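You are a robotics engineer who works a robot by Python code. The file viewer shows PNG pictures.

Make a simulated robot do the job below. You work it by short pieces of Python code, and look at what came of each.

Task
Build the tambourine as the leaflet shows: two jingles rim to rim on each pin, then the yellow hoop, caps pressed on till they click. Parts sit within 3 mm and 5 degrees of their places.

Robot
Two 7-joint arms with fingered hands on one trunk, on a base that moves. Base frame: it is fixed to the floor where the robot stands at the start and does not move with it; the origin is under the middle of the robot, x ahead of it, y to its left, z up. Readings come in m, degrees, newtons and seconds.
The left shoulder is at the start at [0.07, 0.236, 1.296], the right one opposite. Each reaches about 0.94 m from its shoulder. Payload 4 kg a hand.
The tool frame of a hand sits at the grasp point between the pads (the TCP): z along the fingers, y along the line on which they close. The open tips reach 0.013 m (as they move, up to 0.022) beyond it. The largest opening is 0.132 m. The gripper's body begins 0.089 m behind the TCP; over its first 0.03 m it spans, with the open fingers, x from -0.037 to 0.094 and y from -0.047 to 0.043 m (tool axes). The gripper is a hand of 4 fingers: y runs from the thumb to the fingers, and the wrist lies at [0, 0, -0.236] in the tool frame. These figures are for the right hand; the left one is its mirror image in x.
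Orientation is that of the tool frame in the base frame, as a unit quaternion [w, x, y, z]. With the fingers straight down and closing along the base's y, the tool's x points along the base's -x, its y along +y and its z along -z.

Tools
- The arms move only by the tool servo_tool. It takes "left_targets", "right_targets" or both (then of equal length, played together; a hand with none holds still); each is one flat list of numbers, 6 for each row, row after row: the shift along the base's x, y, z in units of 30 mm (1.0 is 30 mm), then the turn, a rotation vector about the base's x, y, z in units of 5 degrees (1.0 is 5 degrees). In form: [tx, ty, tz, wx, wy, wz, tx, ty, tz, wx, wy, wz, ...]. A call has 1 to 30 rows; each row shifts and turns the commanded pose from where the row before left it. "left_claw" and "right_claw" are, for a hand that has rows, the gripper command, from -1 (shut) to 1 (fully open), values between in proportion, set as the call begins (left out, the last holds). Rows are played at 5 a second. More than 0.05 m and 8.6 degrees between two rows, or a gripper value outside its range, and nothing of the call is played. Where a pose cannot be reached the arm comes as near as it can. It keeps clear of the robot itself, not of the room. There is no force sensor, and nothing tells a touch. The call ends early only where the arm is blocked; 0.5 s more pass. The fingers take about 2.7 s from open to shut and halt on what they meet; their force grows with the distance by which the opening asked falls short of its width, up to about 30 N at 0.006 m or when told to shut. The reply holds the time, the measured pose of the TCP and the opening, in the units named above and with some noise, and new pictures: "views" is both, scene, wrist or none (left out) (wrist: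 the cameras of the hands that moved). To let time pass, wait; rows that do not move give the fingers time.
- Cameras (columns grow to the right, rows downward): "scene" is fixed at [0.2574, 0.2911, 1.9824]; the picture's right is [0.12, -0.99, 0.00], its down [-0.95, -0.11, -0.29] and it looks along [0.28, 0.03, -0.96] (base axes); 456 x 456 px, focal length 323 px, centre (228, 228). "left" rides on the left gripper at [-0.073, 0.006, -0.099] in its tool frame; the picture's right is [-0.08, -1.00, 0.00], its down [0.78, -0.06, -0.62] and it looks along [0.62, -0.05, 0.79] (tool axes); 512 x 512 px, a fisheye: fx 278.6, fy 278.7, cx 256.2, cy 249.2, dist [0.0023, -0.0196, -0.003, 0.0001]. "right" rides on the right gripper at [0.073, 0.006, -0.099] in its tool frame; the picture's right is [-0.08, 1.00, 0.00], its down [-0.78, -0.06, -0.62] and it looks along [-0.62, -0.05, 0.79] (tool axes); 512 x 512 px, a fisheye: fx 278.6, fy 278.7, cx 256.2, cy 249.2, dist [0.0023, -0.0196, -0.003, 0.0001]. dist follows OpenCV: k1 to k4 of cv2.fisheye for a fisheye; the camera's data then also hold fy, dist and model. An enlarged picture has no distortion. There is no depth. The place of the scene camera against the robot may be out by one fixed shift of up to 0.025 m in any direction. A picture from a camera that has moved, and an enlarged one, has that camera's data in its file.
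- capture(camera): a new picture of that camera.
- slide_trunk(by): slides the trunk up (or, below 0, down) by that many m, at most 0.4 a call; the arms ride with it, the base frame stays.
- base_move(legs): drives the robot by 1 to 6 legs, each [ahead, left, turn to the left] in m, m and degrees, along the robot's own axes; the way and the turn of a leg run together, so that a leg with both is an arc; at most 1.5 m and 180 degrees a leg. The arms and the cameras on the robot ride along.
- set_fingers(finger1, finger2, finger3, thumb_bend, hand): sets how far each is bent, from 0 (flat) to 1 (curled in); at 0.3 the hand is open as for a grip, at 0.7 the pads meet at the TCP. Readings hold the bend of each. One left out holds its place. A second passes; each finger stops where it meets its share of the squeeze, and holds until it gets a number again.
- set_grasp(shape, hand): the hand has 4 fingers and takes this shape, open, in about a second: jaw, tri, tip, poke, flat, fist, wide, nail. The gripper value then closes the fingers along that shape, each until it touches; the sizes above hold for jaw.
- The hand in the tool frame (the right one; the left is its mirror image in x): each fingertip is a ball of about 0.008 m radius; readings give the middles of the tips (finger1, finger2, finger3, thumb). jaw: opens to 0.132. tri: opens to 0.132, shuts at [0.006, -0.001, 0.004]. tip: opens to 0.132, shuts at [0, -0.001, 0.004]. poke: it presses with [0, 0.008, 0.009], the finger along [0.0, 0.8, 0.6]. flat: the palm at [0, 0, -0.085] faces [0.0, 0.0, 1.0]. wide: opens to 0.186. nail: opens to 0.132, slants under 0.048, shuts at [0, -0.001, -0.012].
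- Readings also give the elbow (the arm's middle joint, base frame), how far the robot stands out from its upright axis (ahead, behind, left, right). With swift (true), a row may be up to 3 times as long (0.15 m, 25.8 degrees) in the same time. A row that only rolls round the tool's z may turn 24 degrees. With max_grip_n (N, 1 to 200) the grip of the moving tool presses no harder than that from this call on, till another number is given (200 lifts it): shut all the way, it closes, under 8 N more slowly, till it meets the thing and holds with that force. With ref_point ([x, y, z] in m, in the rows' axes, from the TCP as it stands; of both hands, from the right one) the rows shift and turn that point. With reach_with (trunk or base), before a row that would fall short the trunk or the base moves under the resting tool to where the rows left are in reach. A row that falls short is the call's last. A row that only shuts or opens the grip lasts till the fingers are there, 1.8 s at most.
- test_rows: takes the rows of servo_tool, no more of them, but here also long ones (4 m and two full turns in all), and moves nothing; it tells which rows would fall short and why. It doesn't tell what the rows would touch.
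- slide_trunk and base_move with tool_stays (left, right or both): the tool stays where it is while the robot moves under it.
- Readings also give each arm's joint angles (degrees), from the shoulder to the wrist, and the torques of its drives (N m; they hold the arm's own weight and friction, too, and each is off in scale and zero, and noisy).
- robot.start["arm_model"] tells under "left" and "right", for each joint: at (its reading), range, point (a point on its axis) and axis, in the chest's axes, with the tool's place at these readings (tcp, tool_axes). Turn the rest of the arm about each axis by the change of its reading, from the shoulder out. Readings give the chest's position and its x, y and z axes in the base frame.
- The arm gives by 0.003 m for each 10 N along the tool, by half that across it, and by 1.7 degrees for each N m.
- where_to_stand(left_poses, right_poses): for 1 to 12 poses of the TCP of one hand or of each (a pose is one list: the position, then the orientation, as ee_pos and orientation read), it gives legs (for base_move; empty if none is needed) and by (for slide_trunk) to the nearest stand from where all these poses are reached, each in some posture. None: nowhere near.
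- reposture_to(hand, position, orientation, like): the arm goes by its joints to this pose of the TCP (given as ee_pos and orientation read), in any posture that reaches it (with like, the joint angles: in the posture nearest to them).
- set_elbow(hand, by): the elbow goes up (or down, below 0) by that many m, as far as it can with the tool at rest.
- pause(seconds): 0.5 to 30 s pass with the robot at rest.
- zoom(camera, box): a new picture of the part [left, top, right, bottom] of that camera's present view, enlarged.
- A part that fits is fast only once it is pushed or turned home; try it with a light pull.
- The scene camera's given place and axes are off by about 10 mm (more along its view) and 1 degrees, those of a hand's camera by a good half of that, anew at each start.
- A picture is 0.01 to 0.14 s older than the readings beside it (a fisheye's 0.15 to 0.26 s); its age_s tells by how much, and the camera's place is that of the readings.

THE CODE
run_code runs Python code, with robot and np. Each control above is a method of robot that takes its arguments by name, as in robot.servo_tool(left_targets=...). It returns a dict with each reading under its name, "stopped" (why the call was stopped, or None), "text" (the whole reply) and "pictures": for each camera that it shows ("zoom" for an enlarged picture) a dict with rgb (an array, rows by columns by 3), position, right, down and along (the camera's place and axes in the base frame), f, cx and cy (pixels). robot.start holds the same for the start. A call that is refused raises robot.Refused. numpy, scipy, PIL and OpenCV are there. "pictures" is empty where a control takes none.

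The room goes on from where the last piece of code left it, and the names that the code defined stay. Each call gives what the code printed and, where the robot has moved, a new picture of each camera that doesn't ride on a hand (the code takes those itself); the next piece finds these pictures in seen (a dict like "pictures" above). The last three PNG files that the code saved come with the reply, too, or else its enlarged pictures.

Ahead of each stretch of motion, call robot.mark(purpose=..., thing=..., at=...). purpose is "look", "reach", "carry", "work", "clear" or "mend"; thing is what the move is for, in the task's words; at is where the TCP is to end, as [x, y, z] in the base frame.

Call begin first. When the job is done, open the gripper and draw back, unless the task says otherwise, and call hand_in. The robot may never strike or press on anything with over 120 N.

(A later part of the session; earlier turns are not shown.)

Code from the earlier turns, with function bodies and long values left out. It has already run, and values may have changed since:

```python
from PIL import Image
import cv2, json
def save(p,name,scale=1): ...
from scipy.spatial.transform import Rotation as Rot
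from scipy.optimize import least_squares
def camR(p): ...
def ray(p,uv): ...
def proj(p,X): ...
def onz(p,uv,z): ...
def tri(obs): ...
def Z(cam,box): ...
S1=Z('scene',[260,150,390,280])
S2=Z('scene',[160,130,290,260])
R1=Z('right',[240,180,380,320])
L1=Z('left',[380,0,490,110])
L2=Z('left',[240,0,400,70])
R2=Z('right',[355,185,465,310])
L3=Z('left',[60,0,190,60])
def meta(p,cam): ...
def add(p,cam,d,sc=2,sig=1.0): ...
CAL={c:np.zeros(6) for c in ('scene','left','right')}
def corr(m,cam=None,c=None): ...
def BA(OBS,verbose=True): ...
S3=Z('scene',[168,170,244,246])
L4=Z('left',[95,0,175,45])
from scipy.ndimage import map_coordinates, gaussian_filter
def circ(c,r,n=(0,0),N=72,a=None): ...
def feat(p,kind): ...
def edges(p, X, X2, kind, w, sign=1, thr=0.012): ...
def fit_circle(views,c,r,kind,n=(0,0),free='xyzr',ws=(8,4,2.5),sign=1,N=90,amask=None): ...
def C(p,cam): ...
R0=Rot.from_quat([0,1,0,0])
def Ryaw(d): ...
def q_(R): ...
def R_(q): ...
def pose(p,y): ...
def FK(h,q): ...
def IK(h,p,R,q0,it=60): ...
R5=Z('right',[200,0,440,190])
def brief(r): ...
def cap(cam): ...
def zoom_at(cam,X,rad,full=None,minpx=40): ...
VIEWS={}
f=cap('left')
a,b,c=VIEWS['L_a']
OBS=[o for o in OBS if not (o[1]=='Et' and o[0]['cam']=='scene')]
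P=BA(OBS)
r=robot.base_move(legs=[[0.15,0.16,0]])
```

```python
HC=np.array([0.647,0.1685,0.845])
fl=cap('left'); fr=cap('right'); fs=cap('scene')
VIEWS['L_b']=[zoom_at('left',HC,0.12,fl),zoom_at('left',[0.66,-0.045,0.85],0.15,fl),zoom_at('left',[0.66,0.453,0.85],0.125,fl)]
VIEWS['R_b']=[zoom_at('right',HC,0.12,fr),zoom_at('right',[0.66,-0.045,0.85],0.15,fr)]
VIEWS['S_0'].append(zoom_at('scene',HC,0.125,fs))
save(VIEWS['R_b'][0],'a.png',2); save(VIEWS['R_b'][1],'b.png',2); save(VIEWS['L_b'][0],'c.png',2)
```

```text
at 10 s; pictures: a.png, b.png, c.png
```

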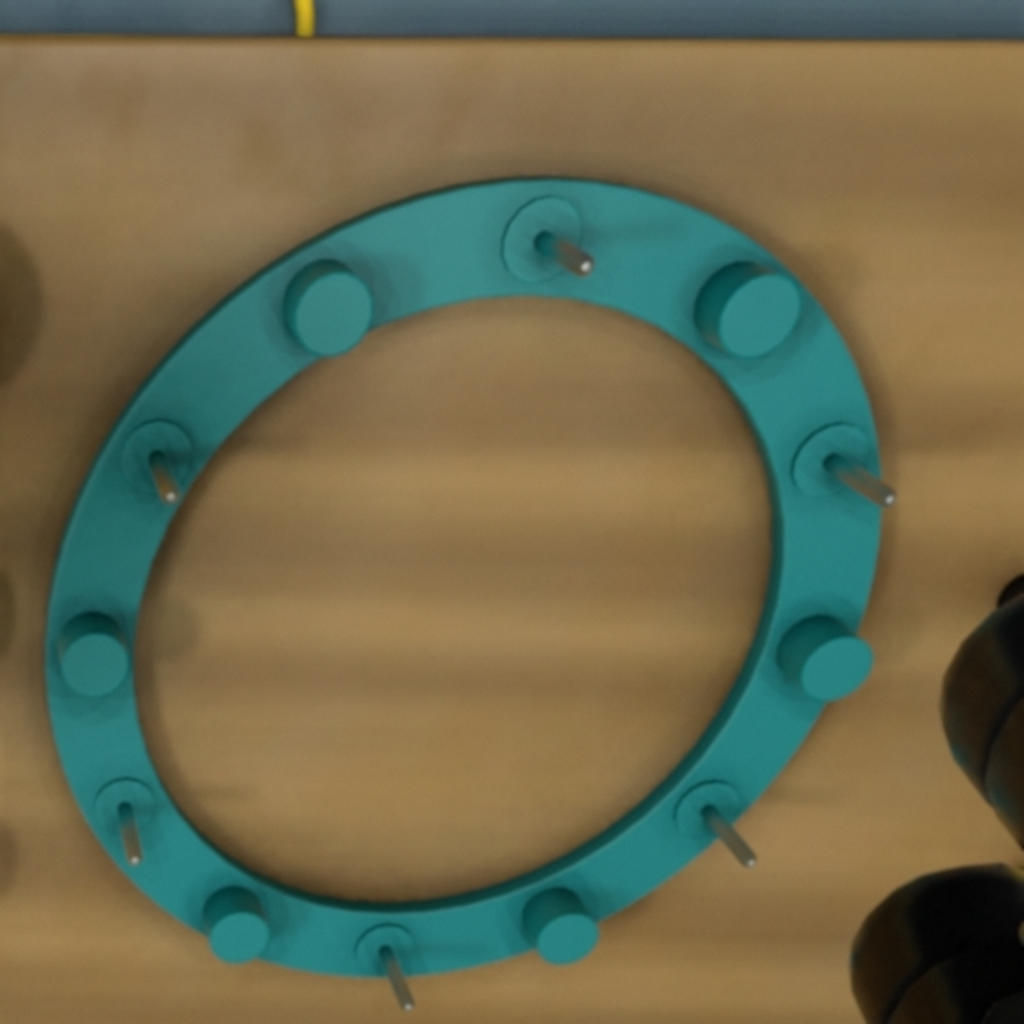

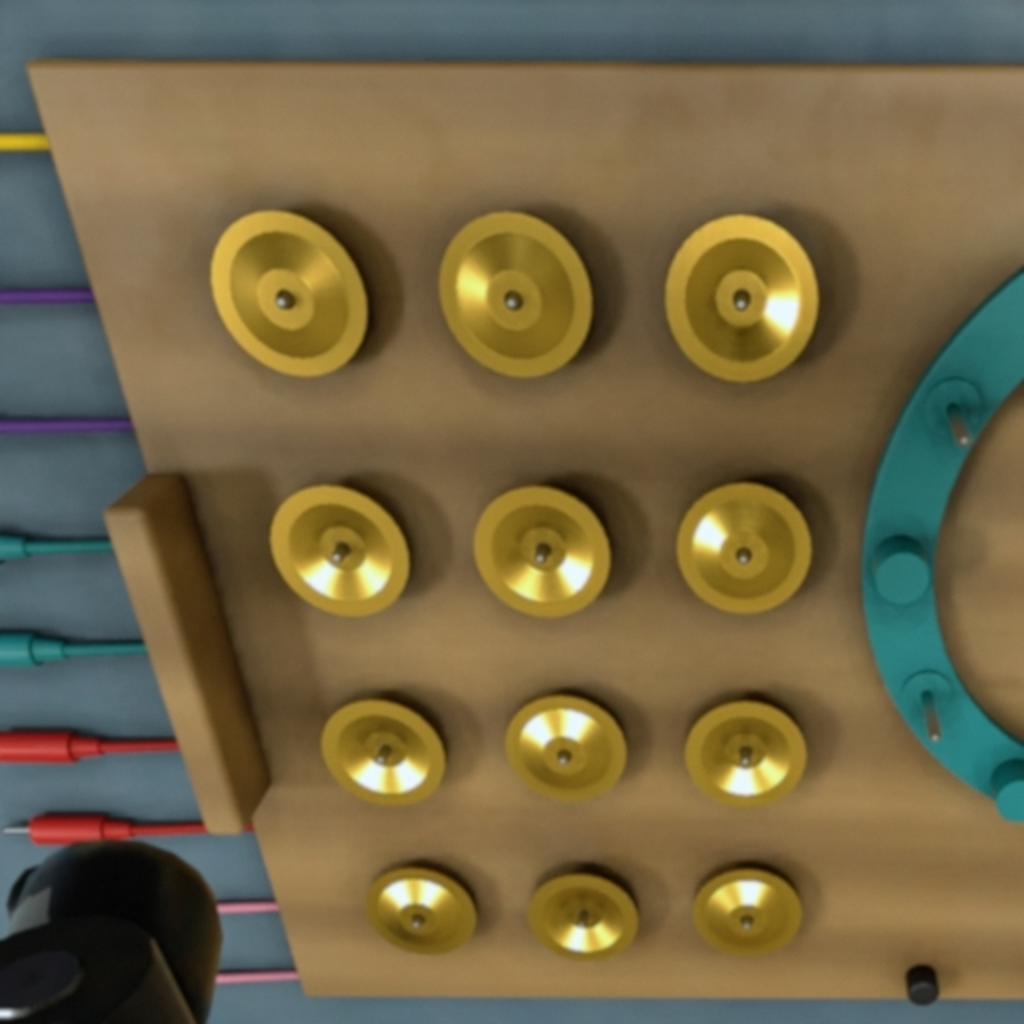

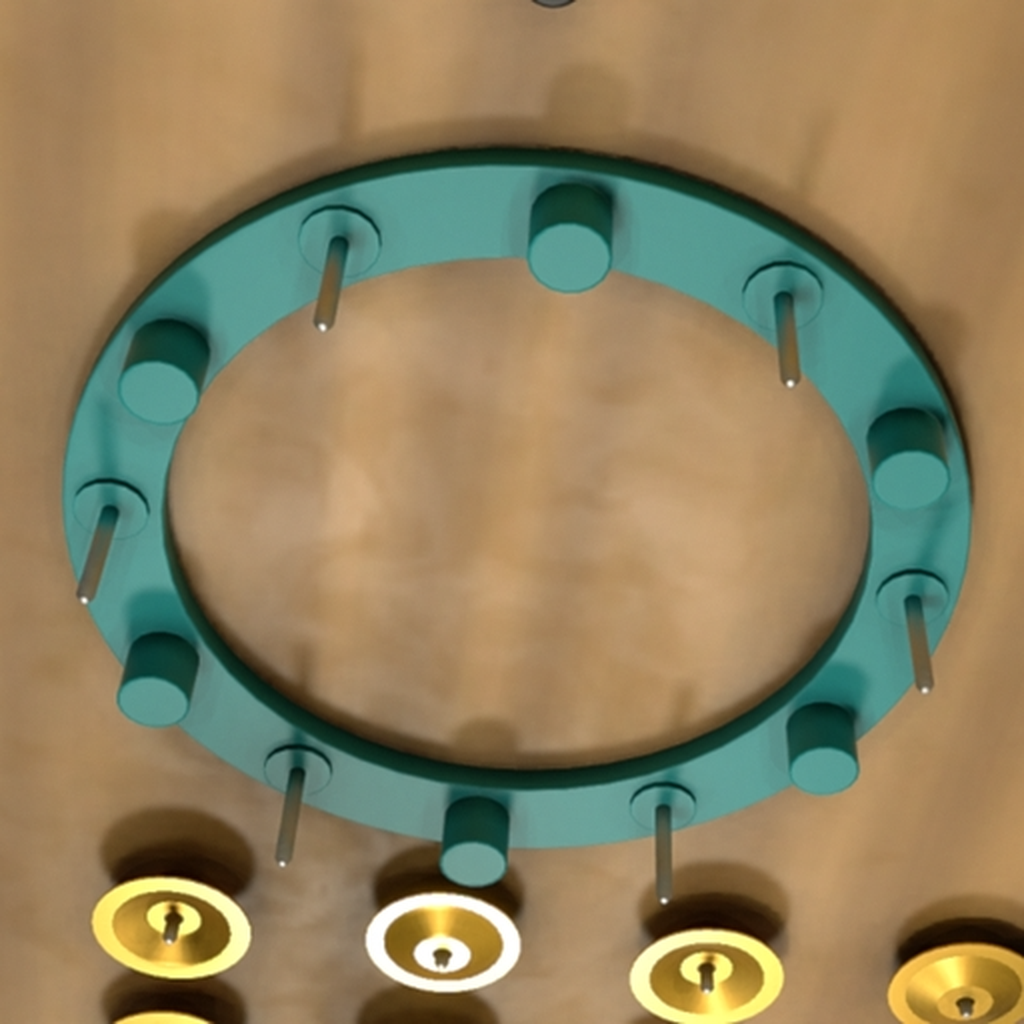

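```python
for nm,p,pos,ori in (('R0',R1,robot.start['right_ee_pos'],robot.start['right_orientation']),('Rb',fr,r['right_ee_pos'],r['right_orientation']),('L0',L1,robot.start['left_ee_pos'],robot.start['left_orientation']),('La',VIEWS['L_a'][0],[0.5098,0.2796,1.1307],[-0.001,-0.707,0.707,-0.001]),('Lb',fl,r['left_ee_pos'],r['left_orientation'])):
    Rt=R_(ori); print(nm,p['position'],Rt.inv().apply(p['position']-np.array(pos))*1000,(Rt.inv()*Rot.from_matrix(camR(p))).as_rotvec(degrees=True))
for i in range(3): print(cap('right')['position'])
```

```text
R0 [ 0.3207 -0.1145  1.2424] [  72.7921    4.2454 -100.1546] [-28.9937 -31.3254  90.6693]
Rb [0.473  0.0478 1.2418] [ 73.0825   5.0495 -98.0186] [-29.0789 -31.3259  90.6303]
L0 [0.4969 0.2477 1.256 ] [-75.2   7.2 -99.4] [-28.8487  31.2836 -90.7011]
La [0.5059 0.3549 1.2285] [-75.023    3.9    -98.0126] [-28.9057  31.1824 -90.3798]
Lb [0.6555 0.5163 1.2283] [-75.0888   6.8339 -99.4096] [-28.7713  31.0597 -90.4954]
[0.473  0.0478 1.2418]
[0.473  0.0478 1.2418]
[0.473  0.0478 1.2418]
at 10 s; pictures: none, as the robot has not moved
```

```python
print(Rot.from_matrix(camR(fr)@camR(R1).T).as_rotvec(degrees=True), Rot.from_matrix(camR(fl)@camR(VIEWS['L_a'][0]).T).as_rotvec(degrees=True))
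add(VIEWS['R_b'][0],'right',dict(Ft=(584,265),Fb=(543,243),Et=(888,497),Eb=(833,463),Dt=(751,861),Db=(710,812),Ct=(408,1006),Cb=(385,950),Bt=(135,859),Bb=(125,808),At=(171,495),Ab=(157,459)))
add(VIEWS['R_b'][1],'right',dict(j11=(285,299),j10=(513,299),j9=(742,299),j8=(339,554),j7=(542,554),j6=(744,555),j5=(383,758),j4=(564,757),j3=(746,759),j2=(417,921),j1=(583,922),j0=(747,922),tNR=(27,63),tFR=(304,996),c5=(924,989)))
add(VIEWS['L_b'][2-2],'left',dict(Et=(323,325),Eb=(339,243),Dt=(791,381),Db=(783,298),Ct=(925,687),Cb=(912,601),Bt=(664,899),Bb=(663,810),At=(283,862),Ab=(297,772),Ft=(85,598),Fb=(111,512)))
from scipy.sparse import lil_matrix
def vkey(m): return (m['cam'],)+tuple(np.round(m['position'],4))+tuple(np.round(m['along'],4))
VC={}
def corr2(m,cam=None):
    cam=cam or m['cam']; q=corr(m,cam); q['cam']=cam
    v=VC.get(vkey(dict(m,cam=cam)))
    if v is not None:
        R=Rot.from_rotvec(v[:3]).as_matrix()@camR(q); q['right'],q['down'],q['along']=R.T; q['position']=q['position']+v[3:]
    return q
SIG_T,SIG_R=0.0007,0.002
def BA2(OBS,verbose=True):
    keys=[vkey(o[0]) for o in OBS]
    cnt={}
    for o,k in zip(OBS,keys): cnt.setdefault(o[1],set()).add(k)
    names=[n for n in cnt if len(cnt[n])>1]; sel=[i for i,o in enumerate(OBS) if o[1] in names]
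    O=[OBS[i] for i in sel]; keys=[keys[i] for i in sel]
    vs=list(dict.fromkeys(keys)); cams=['scene','left','right']
    vi=np.array([vs.index(k) for k in keys]); ci=np.array([cams.index(k[0]) for k in keys]); pi=np.array([names.index(o[1]) for o in O])
    Rm=np.array([camR(o[0]) for o in O]); pos=np.array([o[0]['position'] for o in O])
    dc=np.array([ray(o[0],o[2])[0]@camR(o[0]) for o in O])
    w=np.array([o[0]['f']/max(d[2],0.5)/o[3] for o,d in zip(O,dc)])
    e1=np.cross(dc,[0,1,0]); e1/=np.linalg.norm(e1,axis=1,keepdims=True); e2=np.cross(dc,e1)
    X0=np.array([P[k] if k in P else tri([(corr2(o[0]),o[2]) for o in O if o[1]==k])[0] for k in names])
    pri=np.r_[[0.017]*3,[0.02]*3,[0.007]*3,[0.004]*3,[0.007]*3,[0.004]*3]
    vp=np.concatenate([np.r_[[SIG_R]*3,[SIG_T]*3]*(1e-3 if k[0]=='scene' else 1) for k in vs]); nv=len(vs)
    def f(x):
        c=x[:18].reshape(3,6); v=x[18:18+6*nv].reshape(-1,6); X=x[18+6*nv:].reshape(-1,3)
        R=Rot.from_rotvec(v[:,:3]).as_matrix()[vi]@Rm@Rot.from_rotvec(c[:,:3]).as_matrix()[ci]
        p=pos+np.einsum('nij,nj->ni',Rm,c[ci,3:])+v[vi,3:]
        d=np.einsum('nji,nj->ni',R,X[pi]-p); d/=np.linalg.norm(d,axis=1,keepdims=True)
        rr=np.r_[np.sum(d*e1,1)*w,np.sum(d*e2,1)*w]; rr=rr/(1+(rr/2)**2)**0.25
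        return np.r_[rr,x[:18]/pri,x[18:18+6*nv]/vp]
    x=np.r_[np.concatenate([CAL[k] for k in cams]),np.concatenate([VC.get(k,np.zeros(6)) for k in vs]),X0.ravel()]
    n=len(O); idx=np.arange(n)
    for it in range(8):
        f0=f(x); J=np.zeros((len(f0),len(x))); h=1e-7
        for blk,ind,m_,wd in ((0,ci,3,6),(18,vi,nv,6),(18+6*nv,pi,len(names),3)):
            for j in range(wd):
                xx=x.copy(); xx[blk+j:blk+wd*m_:wd]+=h; df=(f(xx)-f0)/h
                J[idx,blk+ind*wd+j]=df[:n]; J[n+idx,blk+ind*wd+j]=df[n:2*n]
        k=np.arange(18+6*nv); J[2*n+k,k]=1/np.r_[pri,vp]
        H=J.T@J; dx=np.linalg.solve(H+1e-3*np.eye(len(x)),-J.T@f0); x=x+dx
        if np.abs(dx).max()<2e-6: break
    f0=f(x); sd=np.sqrt(np.diag(np.linalg.inv(H)))
    for i,k in enumerate(cams): CAL[k]=x[6*i:6*i+6]
    for i,k in enumerate(vs): VC[k]=x[18+6*i:24+6*i]
    P.update(dict(zip(names,x[18+6*nv:].reshape(-1,3))))
    if verbose:
        print('n',n,'views',nv,'rms',np.sqrt(np.mean(f0[:2*n]**2)).round(3),'max',np.abs(f0[:2*n]).max().round(2))
        for i,k in enumerate(cams): print(k,np.round(CAL[k]*1000,1),'+-',np.round(sd[6*i:6*i+6]*1000,1))
        if verbose>1:
            for k in vs: print(k[:4],np.round(VC[k]*1000,1))
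    return [(O[i%n][1],keys[i%n][:4],round(f0[i],1)) for i in np.where(np.abs(f0[:2*n])>2)[0]]
OBS=[(m,k,uv,0.5) for m,k,uv,s_ in OBS]
print(BA2(OBS,2))
for k,v in P.items(): print(k,v)
```

```text
[-0.0764  0.0563  0.044 ] [0.0889 0.1079 0.1612]
n 158 views 6 rms 0.624 max 2.28
scene [ -8.9 -17.9  -4.3 -11.2 -11.3  12.4] +- [3.9 3.5 3.  4.  4.6 4.2]
left [ 5.9  2.   4.7 -4.8 -2.5 -2.2] +- [1.9 2.6 2.8 1.1 1.9 2.3]
right [-0.2 -1.8 -5.4 -5.7  2.7  1.8] +- [2.8 2.8 2.9 1.9 2.2 2.4]
('scene', np.float64(0.2574), np.float64(0.2911), np.float64(1.9824)) [ 0.  0.  0.  0.  0. -0.]
('right', np.float64(0.3207), np.float64(-0.1145), np.float64(1.2424)) [-0.2 -1.4 -0.2  0.   0.1 -0. ]
('left', np.float64(0.4969), np.float64(0.2477), np.float64(1.256)) [ 0.4  0.  -0.9 -0.   0.1  0.2]
('left', np.float64(0.5059), np.float64(0.3549), np.float64(1.2285)) [ 0.   0.4  0.5 -0.2  0.3  0.2]
('right', np.float64(0.473), np.float64(0.0478), np.float64(1.2418)) [-0.2  1.4  0.5  0.1 -0.3  0. ]
('left', np.float64(0.6555), np.float64(0.5163), np.float64(1.2283)) [ 0.5 -1.2  0.1  0.1 -0.2 -0.4]
[('Bt', ('scene', np.float64(0.2574), np.float64(0.2911), np.float64(1.9824)), np.float64(-2.3)), ('Ab', ('left', np.float64(0.4969), np.float64(0.2477), np.float64(1.256)), np.float64(2.0)), ('j5', ('right', np.float64(0.3207), np.float64(-0.1145), np.float64(1.2424)), np.float64(-2.1)), ('Eb', ('left', np.float64(0.4969), np.float64(0.2477), np.float64(1.256)), np.float64(2.3))]
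j0 [0.7835 0.0084 0.8488]
j1 [ 0.7782 -0.0575  0.8495]
j2 [ 0.7736 -0.1233  0.849 ]
j3 [0.7082 0.014  0.8489]
j4 [ 0.7029 -0.0517  0.8487]
j5 [ 0.6985 -0.1179  0.8484]
j6 [0.6324 0.02   0.8483]
j7 [ 0.6274 -0.046   0.8483]
j8 [ 0.6222 -0.1118  0.849 ]
j9 [0.5566 0.0259 0.8489]
j10 [ 0.5515 -0.04    0.8482]
j11 [ 0.5466 -0.106   0.8484]
At [0.5926 0.0878 0.8717]
Ab [0.5928 0.0878 0.842 ]
Et [0.6057 0.2567 0.8712]
Eb [0.6057 0.257  0.8416]
Ft [0.5504 0.1759 0.8712]
Fb [0.5505 0.1761 0.8416]
Bt [0.6902 0.0802 0.8719]
Bb [0.6903 0.0802 0.8422]
Ct [0.7456 0.1609 0.8716]
Cb [0.7456 0.1607 0.8418]
c5 [0.8313 0.0799 0.8417]
c4 [0.8372 0.1394 0.841 ]
tNR [ 0.4872 -0.1655  0.8294]
tFR [ 0.8244 -0.1901  0.8312]
tNL [0.5438 0.5901 0.8333]
h1 [0.7057 0.3673 0.8417]
h2 [0.6072 0.3737 0.8413]
h3 [0.5643 0.462  0.8395]
h4 [0.6181 0.5425 0.8465]
Dt [0.7033 0.2492 0.8715]
Db [0.7033 0.2495 0.842 ]
h5 [0.7164 0.5365 0.8491]
h0 [0.7593 0.4485 0.8488]
tFL [0.8801 0.5654 0.8314]
c0 [0.8534 0.5175 0.8434]
c1 [0.8563 0.4688 0.8406]
c2 [0.8089 0.2397 0.8379]
c3 [0.6508 0.3246 0.8391]
at 10 s; pictures: none, as the robot has not moved
```

```python
LAST={}
def keep(r):
    LAST.clear(); LAST.update(r); return r
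robot.mark(purpose='reach',thing='first lower jingle',at=[0.557,0.026,0.91])
r=keep(robot.slide_trunk(by=-0.12)); brief(r)
r=keep(robot.set_grasp(shape='tip',hand='right')); brief(r); print(r['right_fingertips'],r['right_bend'])
CMD={h:[np.array(r[h+'_ee_pos']),R_(r[h+'_orientation'])] for h in ('left','right')}
def path(p0,pts,blend):
    Pn=[np.array(p0,float)]+[np.array(p,float) for p in pts]; out=[Pn[0]]
    for i in range(1,len(Pn)-1):
        a,b,c=Pn[i-1],Pn[i],Pn[i+1]; la,lc=np.linalg.norm(b-a),np.linalg.norm(c-b)
        if la<1e-6 or lc<1e-6: continue
        s0=b+(a-b)/la*min(blend,la*0.5); s1=b+(c-b)/lc*min(blend,lc*0.5)
        for t in np.linspace(0,1,12): out.append((1-t)**2*s0+2*t*(1-t)*b+t*t*s1)
    out.append(Pn[-1]); out=np.array(out); s=np.r_[0,np.cumsum(np.linalg.norm(np.diff(out,axis=0),axis=1))]
    return out,s
def plan(h,pts,R1=None,step=0.03,blend=0.03,n=None,rot=(0,1),ease=True):
    p0,Ra=CMD[h]; R1=Ra if R1 is None else R1
    out,s=path(p0,pts,blend); rv=(R1*Ra.inv()).as_rotvec(); ang=np.degrees(np.linalg.norm(rv))
    k=1.5 if ease else 1.0
    n=n or max(1,int(np.ceil(max(s[-1]*k/step,ang*k/7.5/(rot[1]-rot[0])))))
    while True:
        t=np.linspace(0,1,n+1); u=3*t**2-2*t**3 if ease else t
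        X=np.stack([np.interp(u*s[-1],s,out[:,j]) for j in range(3)],1) if s[-1]>1e-9 else np.repeat(out[:1],n+1,0)
        w=np.clip((u-rot[0])/(rot[1]-rot[0]),0,1)
        rows=np.c_[np.diff(X,axis=0)/0.03,np.diff(w)[:,None]*np.degrees(rv)/5]
        if np.linalg.norm(rows[:,3:],axis=1).max()*5<8.4 and np.linalg.norm(rows[:,:3],axis=1).max()*0.03<0.049: break
        n+=1
    return rows
def claw(g): return float(np.clip(2*g/0.132-1,-1,1))
LOG=[]
def play(rows,gap=None,**kw):
    # rows: {hand: array}; gap: {hand: m}
    n=max(len(v) for v in rows.values()); a={}
    for h,v in rows.items():
        v=np.r_[v,np.zeros((n-len(v),6))]; a[h+'_targets']=[float(x) for x in v.ravel()]
        if gap and gap.get(h) is not None: a[h+'_claw']=claw(gap[h])
    r=keep(robot.servo_tool(**a,**kw))
    for h,v in rows.items():
        for row in v: CMD[h]=[CMD[h][0]+row[:3]*0.03,Rot.from_rotvec(np.radians(row[3:]*5))*CMD[h][1]]
        e=np.array(r[h+'_ee_pos'])-CMD[h][0]; er=(R_(r[h+'_orientation'])*CMD[h][1].inv()).as_rotvec(degrees=True)
        LOG.append((h,CMD[h][0].copy(),CMD[h][1],e,er))
        print(f"{h} t={r['t']} cmd",CMD[h][0],'read-cmd mm',np.round(e*1000,1),'deg',np.round(er,2),'gap',r[h+'_finger_gap'],'stopped',r['stopped'])
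    return r
def move(h,pts,R1=None,gap=None,kw={},**k): return play({h:plan(h,pts,R1,**k)},{h:gap},**kw)
r=move('right',[[0.557,0.026,0.905]],Ryaw(20),gap=0.056); print(r['text'])
fr=cap('right'); save(fr,'a.png',2); fl=cap('left'); save(fl,'b.png',2)
```

```text
left [0.6606 0.4391 1.0114] rv [-0.13  0.13 90.08] gap 0.1318 q [135.8, 42.7, -128.3, 106.8, -76.5, 29.2, -33.7]
right [0.5442 0.0423 1.0238] rv [0.   0.11 0.11] gap 0.1321 q [122.9, 33.7, -95.1, 127.6, -83.6, 29.6, 94.3]
t 11.6 stopped None
left [0.6613 0.4402 1.01  ] rv [-0.13  0.13 90.  ] gap 0.1318 q [135.7, 42.7, -128.3, 106.9, -76.5, 29.1, -33.6]
right [0.5444 0.0423 1.0233] rv [0.   0.11 0.11] gap 0.1322 q [122.8, 33.7, -95.1, 127.6, -83.6, 29.6, 94.3]
t 12.5 stopped None
[[0.0231, 0.0999, -0.0094], [-0.0005, 0.0739, 0.0054], [-0.0234, 0.0997, -0.0106], [0.0003, -0.076, 0.0048]] [0.03, 0.3, 0.03, 0.25]
right t=15.0 cmd [0.557 0.026 0.905] read-cmd mm [-1.7  0.4 -0.3] deg [-0.11 -0.02 -0.08] gap 0.0558 stopped None
t: 15.0
left_ee_pos: [0.6615, 0.4404, 1.0102]
left_orientation: [0.001, 0.708, -0.707, 0.001]
left_finger_gap: 0.1318
left_shape: jaw
left_bend: [0.3, 0.3, 0.3, 0.3]
left_fingertips: [[-0.0236, 0.0742, 0.0048], [-0.0003, 0.0738, 0.0046], [0.0235, 0.074, 0.0047], [0.0005, -0.0764, 0.0036]]
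left_joint angles: [135.7, 42.7, -128.3, 106.8, -76.5, 29.1, -33.6]
left_joint torques: [17.83, -3.77, 10.32, -2.14, -0.12, 0.03, 0.16]
left_elbow: [0.4245, 0.6109, 1.3582]
right_ee_pos: [0.5553, 0.0264, 0.9047]
right_orientation: [0.0, -0.173, 0.985, -0.001]
right_finger_gap: 0.0558
right_shape: tip
right_bend: [0.04, 0.53, 0.04, 0.53]
right_fingertips: [[0.0225, 0.0971, -0.0086], [0.0001, 0.0344, 0.0049], [-0.0227, 0.0975, -0.0077], [0.0, -0.0377, 0.003]]
right_joint angles: [119.1, 32.4, -115.7, 129.2, -67.7, 13.1, 74.2]
right_joint torques: [15.72, -1.72, 7.69, -0.76, 0.14, 0.11, 0.19]
right_elbow: [0.4993, -0.2355, 1.313]
right joints allow a turn about the tool's z of: [100.0, -250.0]
trunk travel left (down, up): [-0.656, 0.284]
robot x, y, heading: [0.1486, 0.1634, 0.2]
stands out: [0.597, 0.288, 0.537, 0.473]
chest position: [0.1561, 0.1602, 1.1758]
chest axes: [[1.0, 0.0015, -0.0034], [-0.0015, 1.0, -0.0005], [0.0034, 0.0005, 1.0]]
at 15 s; pictures: scene, a.png, b.png
```

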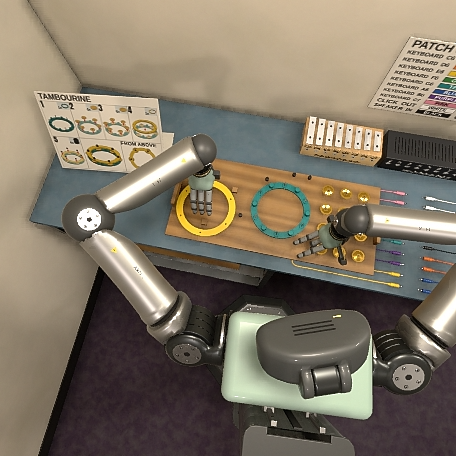

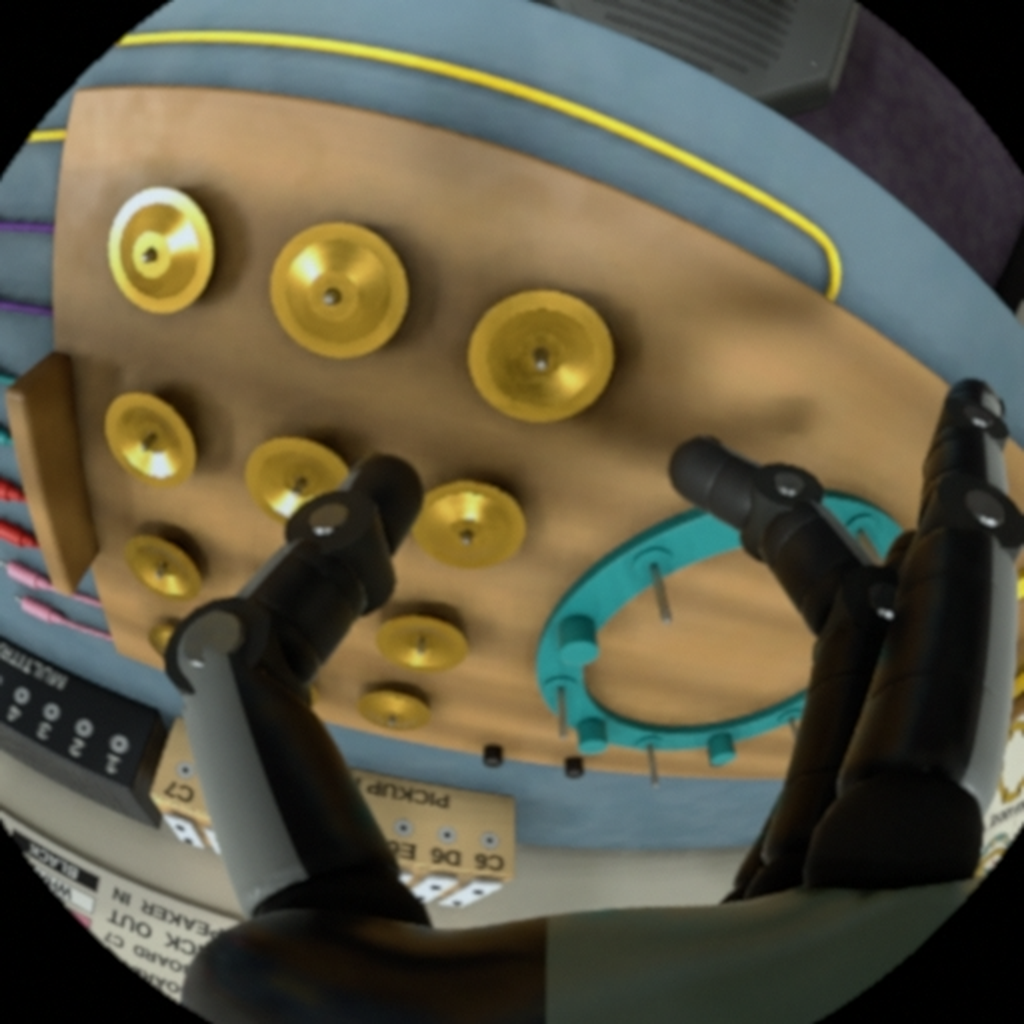

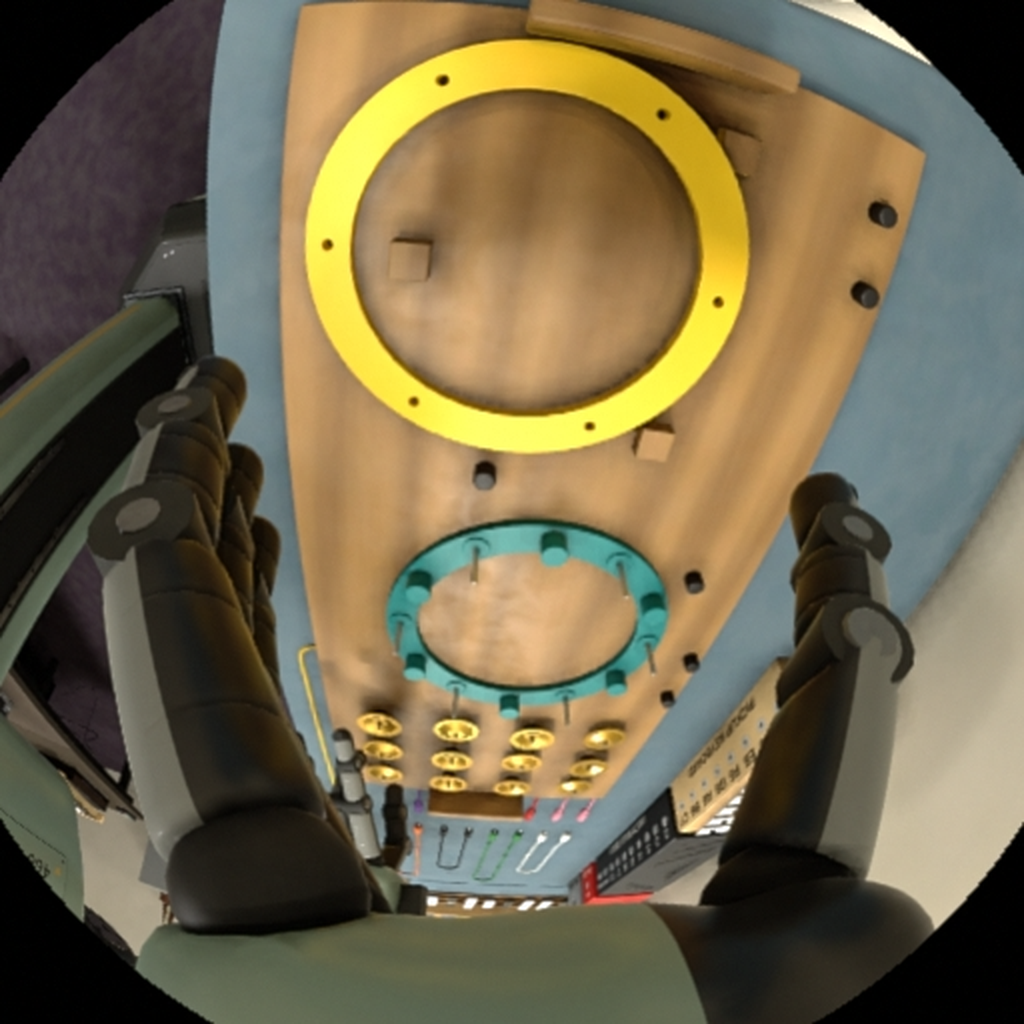

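```python
a=zoom_at('right',P['j9'],0.028,fr); b=zoom_at('right',(P['At']+P['Ab'])/2,0.025,fr); c=zoom_at('left',(P['Et']+P['Eb'])/2+[0,-0.01,0],0.04,fl)
save(a,'a.png',2);save(b,'b.png',2);save(c,'c.png',2)
for p in (a,b,c): print(p['f'])
```

```text
1427.4
1889.9
1910.0
at 15 s; pictures: a.png, b.png, c.png
```

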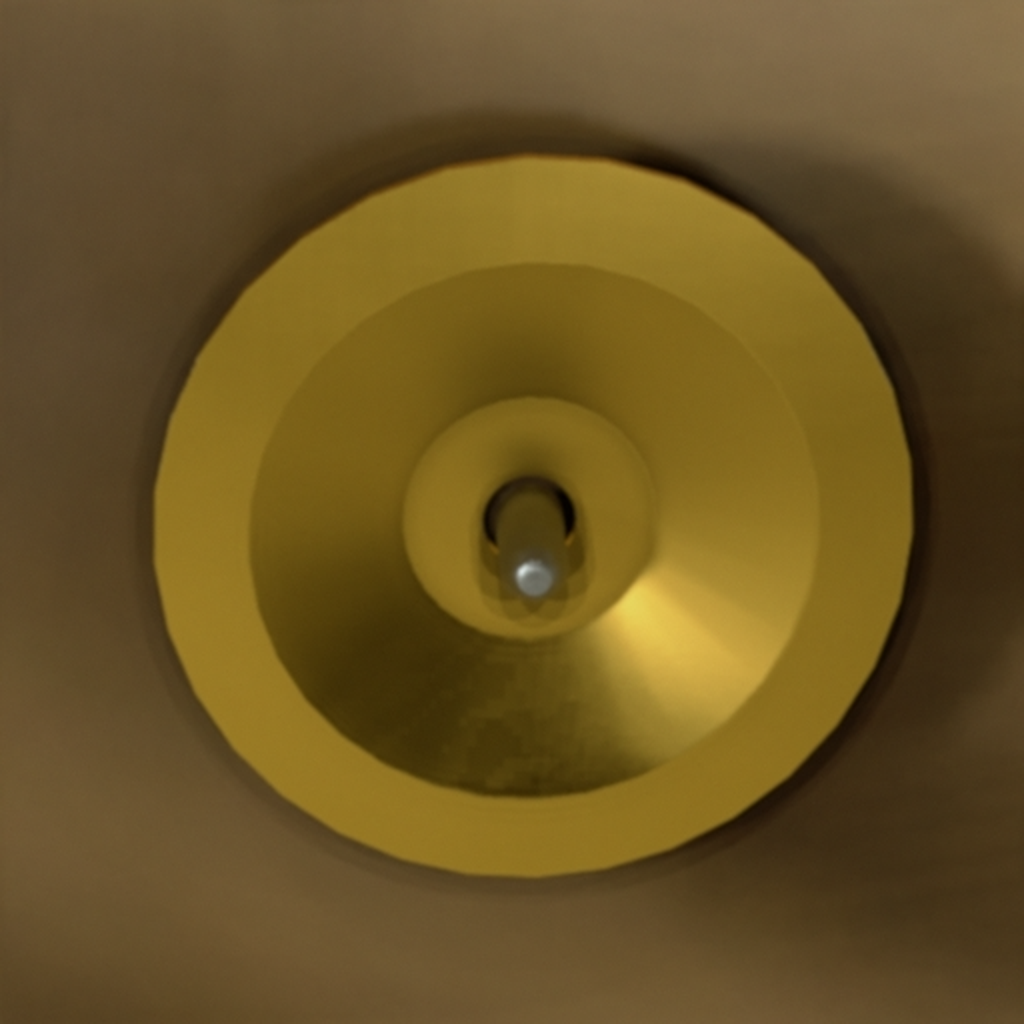

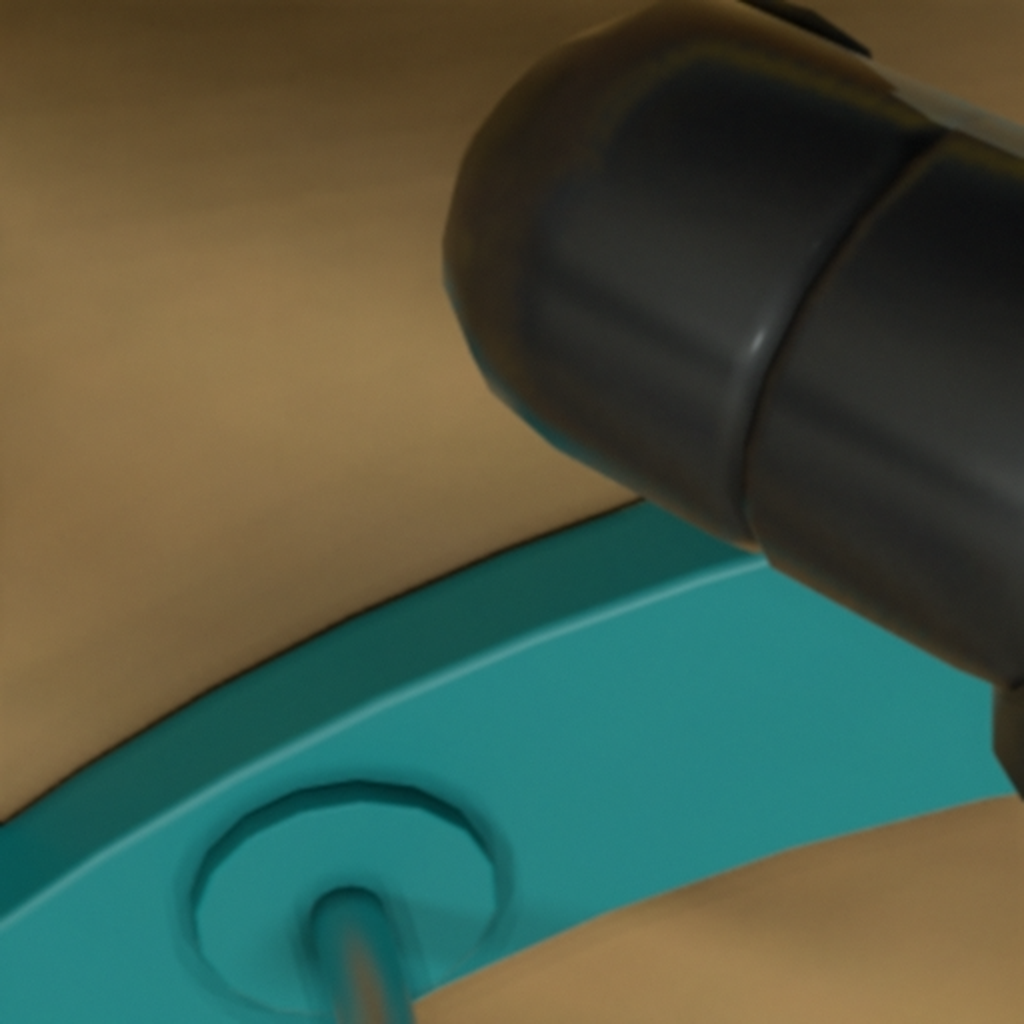

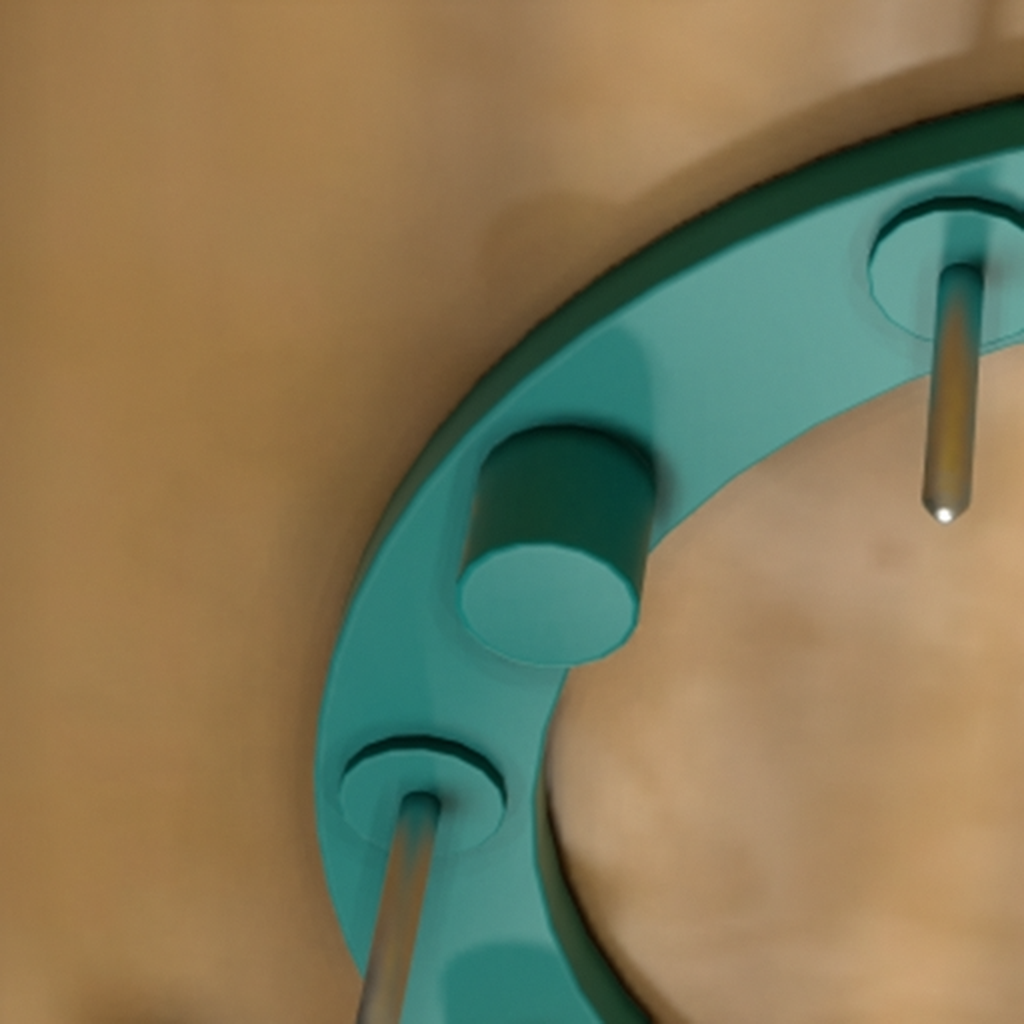

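```python
for p,ks in ((a,['j9']),(b,['At','Ab']),(c,['Et','Eb','Fb'])):
    print(p['f'],p['cx'],p['cy'],[(k,proj(corr2(p),P[k])[0]*2) for k in ks])
print(proj(corr2(fr),P['Ab'])*2,proj(corr2(fl),P['Eb'])*2)
```

```text
1427.4 189.4 636.4 [('j9', array([501.7887, 572.7337]))]
1889.9 -320.3 220.4 [('At', array([569.3155, 743.4144])), ('Ab', array([429.6163, 366.6976]))]
1910.0 603.8 -36.5 [('Et', array([496.6827, 563.0113])), ('Eb', array([540.4329, 332.1952])), ('Fb', array([ 56.1697, 845.2103]))]
[[666.1328 487.7516]] [[416.4001 556.7252]]
at 15 s; pictures: none, as the robot has not moved
```

```python
fs=cap('scene')
S6=Z('scene',[160,130,290,260]); S7=Z('scene',[240,165,330,255]); save(S7,'a.png',2)
save(S6,'b.png',2)
c=zoom_at('left',[0.68,0.18,0.85],0.125,fl); save(c,'c.png',2)
```

```text
at 15 s; pictures: a.png, b.png, c.png
```

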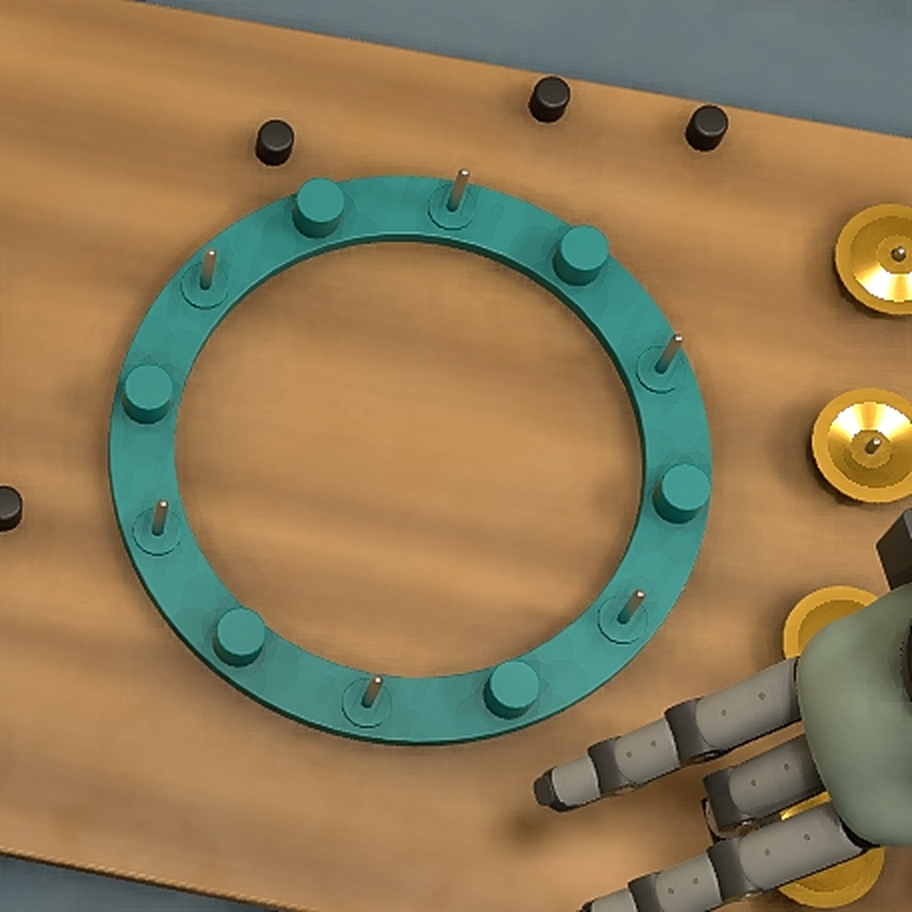

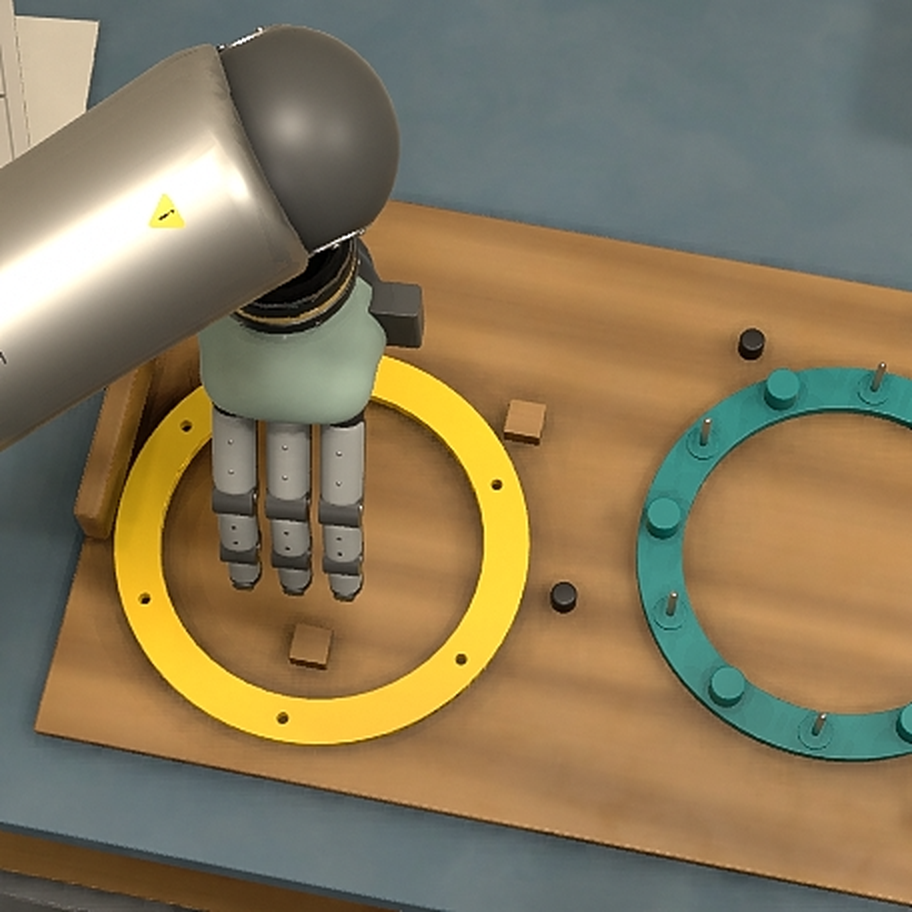

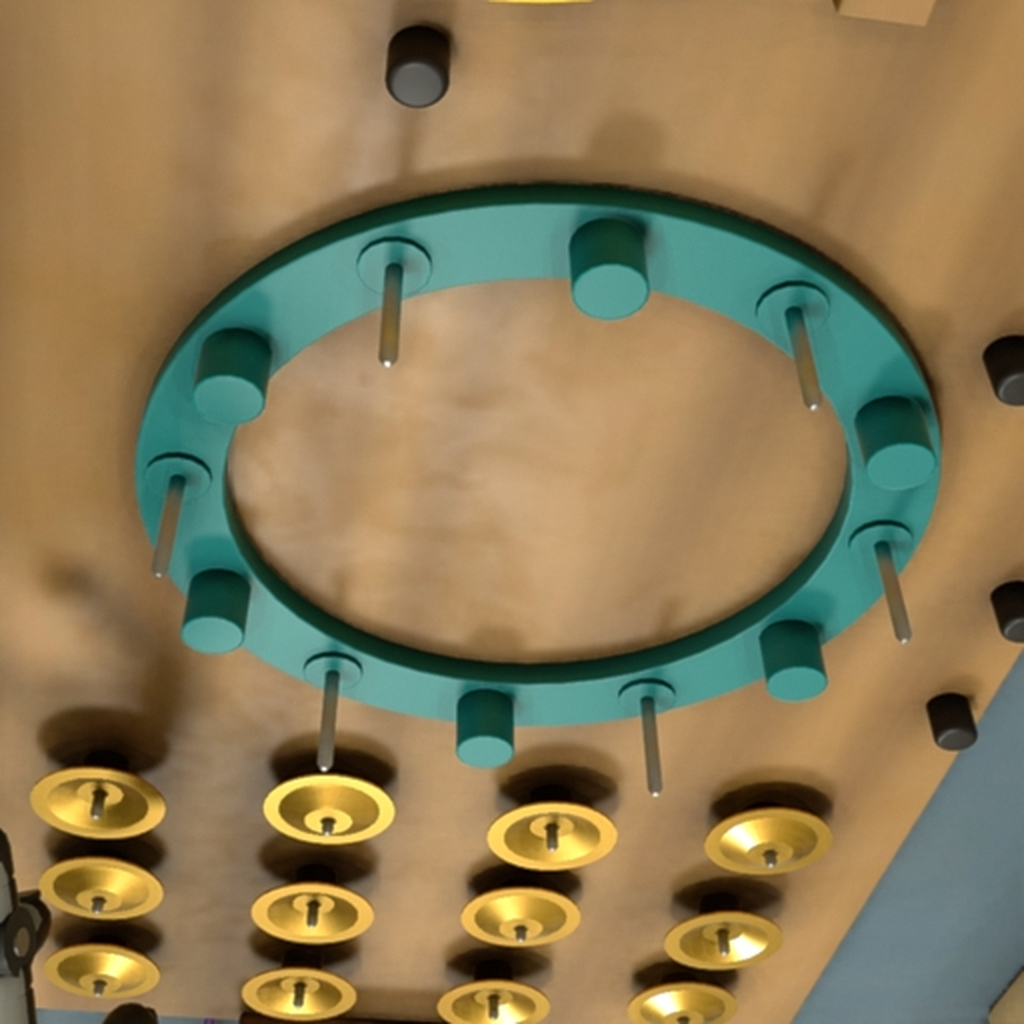

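```python
def lab(p):
    if '_lab' not in p:
        im=cv2.cvtColor(np.asarray(p['rgb']).astype(np.float32)/255,cv2.COLOR_RGB2Lab); im[...,1:]*=1.3
        p['_lab']=gaussian_filter(im,(0.8,0.8,0))
    return p['_lab']
def profile(p,u,n,w,ds=0.25):
    s=np.arange(-w,w+.01,ds); pts=u[:,None]+n[:,None]*s[None,:,None]; F=lab(p)
    v=np.stack([map_coordinates(F[...,c],[pts[...,1]-.5,pts[...,0]-.5],order=1,mode='nearest') for c in range(3)],-1)
    g=np.linalg.norm(np.gradient(gaussian_filter(v,(0,1.5,0)),ds,axis=1),axis=2)
    return s,v,g
def normals(c,X,T):
    u=proj(c,X); t=proj(c,X+T*1e-4)-u; n=np.stack([t[:,1],-t[:,0]],1); return u,n/np.linalg.norm(n,axis=1,keepdims=True)
def match(p,X,T,w=10,cap_=6):
    # 2D shift of a template of edge points that gives the most edge strength
    c=corr2(p); u,n=normals(c,X,T); H,W=p['rgb'].shape[:2]
    ok=(u[:,0]>3)&(u[:,1]>3)&(u[:,0]<W-3)&(u[:,1]<H-3)
    if ok.mean()<0.9: return None
    s,v,g=profile(p,u,n,1.5*w+2); g=np.tanh(g/cap_)
    def score(D):
        o=(D@n.T-s[0])/.25; i=np.clip(o.astype(int),0,len(s)-2); fr_=o-i; k=np.arange(len(u))[None]
        return (g[k,i]*(1-fr_)+g[k,i+1]*fr_).mean(1)
    gx=np.arange(-w,w+.01,.5); D=np.stack(np.meshgrid(gx,gx),-1).reshape(-1,2); d=D[score(D).argmax()]
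    u=u+d; s,v,g=profile(p,u,n,4); g=np.tanh(g/cap_/2)*2
    gx=np.arange(-2,2.01,.1); D=np.stack(np.meshgrid(gx,gx),-1).reshape(-1,2); sc=score(D)
    return d+D[sc.argmax()],sc.max()
def t_circle(c,r,N=60,n=(0,0)):
    X=circ(c,r,n,N); T=np.roll(X,-1,0)-np.roll(X,1,0); return X,T/np.linalg.norm(T,axis=1,keepdims=True)
def t_pin(tip,cpos,L=0.02,r=0.002,hc=0.002,rt=0.0008):
    v=(tip-cpos)*[1,1,0]; v/=np.linalg.norm(v); e=np.array([-v[1],v[0],0]); X=[];T=[]
    for sg in (1,-1):
        for z in np.linspace(hc+0.0005,L,14): X.append(tip+sg*r*e-[0,0,z]); T.append([0,0,1])
    # outline of the pointed end: hull of shoulder and top circles
    pts=np.r_[circ(tip-[0,0,hc],r,N=48),circ(tip,rt,N=48)]; d=(tip-cpos)/np.linalg.norm(tip-cpos); up=np.cross(d,e); up*=np.sign(up[2])
    for a_ in np.radians(np.linspace(-70,70,15)):
        nn=up*np.cos(a_)+e*np.sin(a_); X.append(pts[(pts@nn).argmax()]); T.append(np.cross(nn,d))
    return np.array(X),np.array(T,float)
def overlay(p,Xs,name,sc=2,col=(255,0,0)):
    im=cv2.resize(np.asarray(p['rgb']).astype(np.uint8),None,fx=sc,fy=sc,interpolation=cv2.INTER_CUBIC); c=corr2(p)
    for X in Xs:
        for u in (proj(c,X) if np.shape(X)[-1]==3 else X): 
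            if np.all(np.abs(u)<5000): cv2.circle(im,(int(round((u[0]*sc-.5)*16)),int(round((u[1]*sc-.5)*16))),14,col,-1,cv2.LINE_AA,4)
    Image.fromarray(im).save(name)
# the old place, for the dimensions
PN='ABCDEF'
pc=np.mean([P[k+'b'] for k in PN],0); print(pc,[np.linalg.norm((P[k+'b']-pc)[:2]).round(4) for k in PN],[np.degrees(np.arctan2(*(P[k+'b']-pc)[1::-1])).round(2) for k in PN])
VO=[corr2(p) for p in (VIEWS['L_a'][0],VIEWS['L_b'][0],VIEWS['R_b'][0],VIEWS['S_0'][3])]
def fit_gen(views,c,r,free='xyzr',n=(0,0),ws=(5,3,2),N=90,masks=None,thr=1.0):
    x=np.r_[c,r,n].astype(float); idx=['xyzrab'.index(ch) for ch in free]
    for w in ws:
        E=[]
        for j,p in enumerate(views):
            X,T=t_circle(x[:3],x[3],N,x[4:]); u,nn=normals(p,X,T); s,v,g=profile(p,u,nn,w); i=g.argmax(1); k=np.arange(N)
            ok=(g[k,i]>thr)&(i>0)&(i<len(s)-1)&(u.min(1)>3)&(u.max(1)<p['rgb'].shape[0]-3)
            if masks is not None: ok&=masks(p,X)
            E.append((u+nn*s[i][:,None],nn,ok))
        def f(y):
            xx=x.copy(); xx[idx]=y; X=circ(xx[:3],xx[3],xx[4:],N)
            return np.concatenate([np.sum((proj(p,X)-e)*nn,1)[ok] for p,(e,nn,ok) in zip(views,E)])
        sol=least_squares(f,x[idx],loss='cauchy',f_scale=0.5,x_scale=[0.001 if i<4 else 0.02 for i in idx]); x[idx]=sol.x
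    return x,np.median(np.abs(sol.fun)).round(2),len(sol.fun)
far=lambda p,X: np.sum((X-X.mean(0))*(X-p['position']),1)>0
near=lambda p,X: ~far(p,X)
print('outer top',fit_gen(VO,pc-[0,0,0.0015],0.110,masks=far)); print('inner top',fit_gen(VO,pc-[0,0,0.0015],0.0855,masks=near))
for k in range(6):
    an=np.radians(-94.6+60*k); print('spacer',fit_gen(VO,pc+[0.0977*np.cos(an),0.0977*np.sin(an),0.015],0.009))
```

```text
[0.648  0.1686 0.8419] [np.float64(0.0979), np.float64(0.098), np.float64(0.0979), np.float64(0.098), np.float64(0.0981), np.float64(0.0978)] [np.float64(-124.37), np.float64(-64.42), np.float64(-4.59), np.float64(55.68), np.float64(115.59), np.float64(175.56)]
outer top (array([0.6481, 0.1683, 0.8392, 0.1099, 0.    , 0.    ]), np.float64(0.23), 209)
inner top (array([0.648 , 0.1685, 0.8392, 0.0857, 0.    , 0.    ]), np.float64(0.24), 141)
spacer (array([0.6404, 0.0707, 0.8559, 0.0087, 0.    , 0.    ]), np.float64(0.26), 352)
spacer (array([0.729 , 0.1129, 0.8557, 0.0089, 0.    , 0.    ]), np.float64(0.24), 360)
spacer (array([0.7364, 0.2108, 0.8555, 0.0089, 0.    , 0.    ]), np.float64(0.26), 360)
spacer (array([0.6552, 0.2661, 0.8557, 0.0087, 0.    , 0.    ]), np.float64(0.27), 360)
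spacer (array([0.5673, 0.2238, 0.855 , 0.0086, 0.    , 0.    ]), np.float64(0.45), 360)
spacer (array([0.5597, 0.1261, 0.8556, 0.0087, 0.    , 0.    ]), np.float64(0.39), 360)
at 15 s; pictures: none, as the robot has not moved
```

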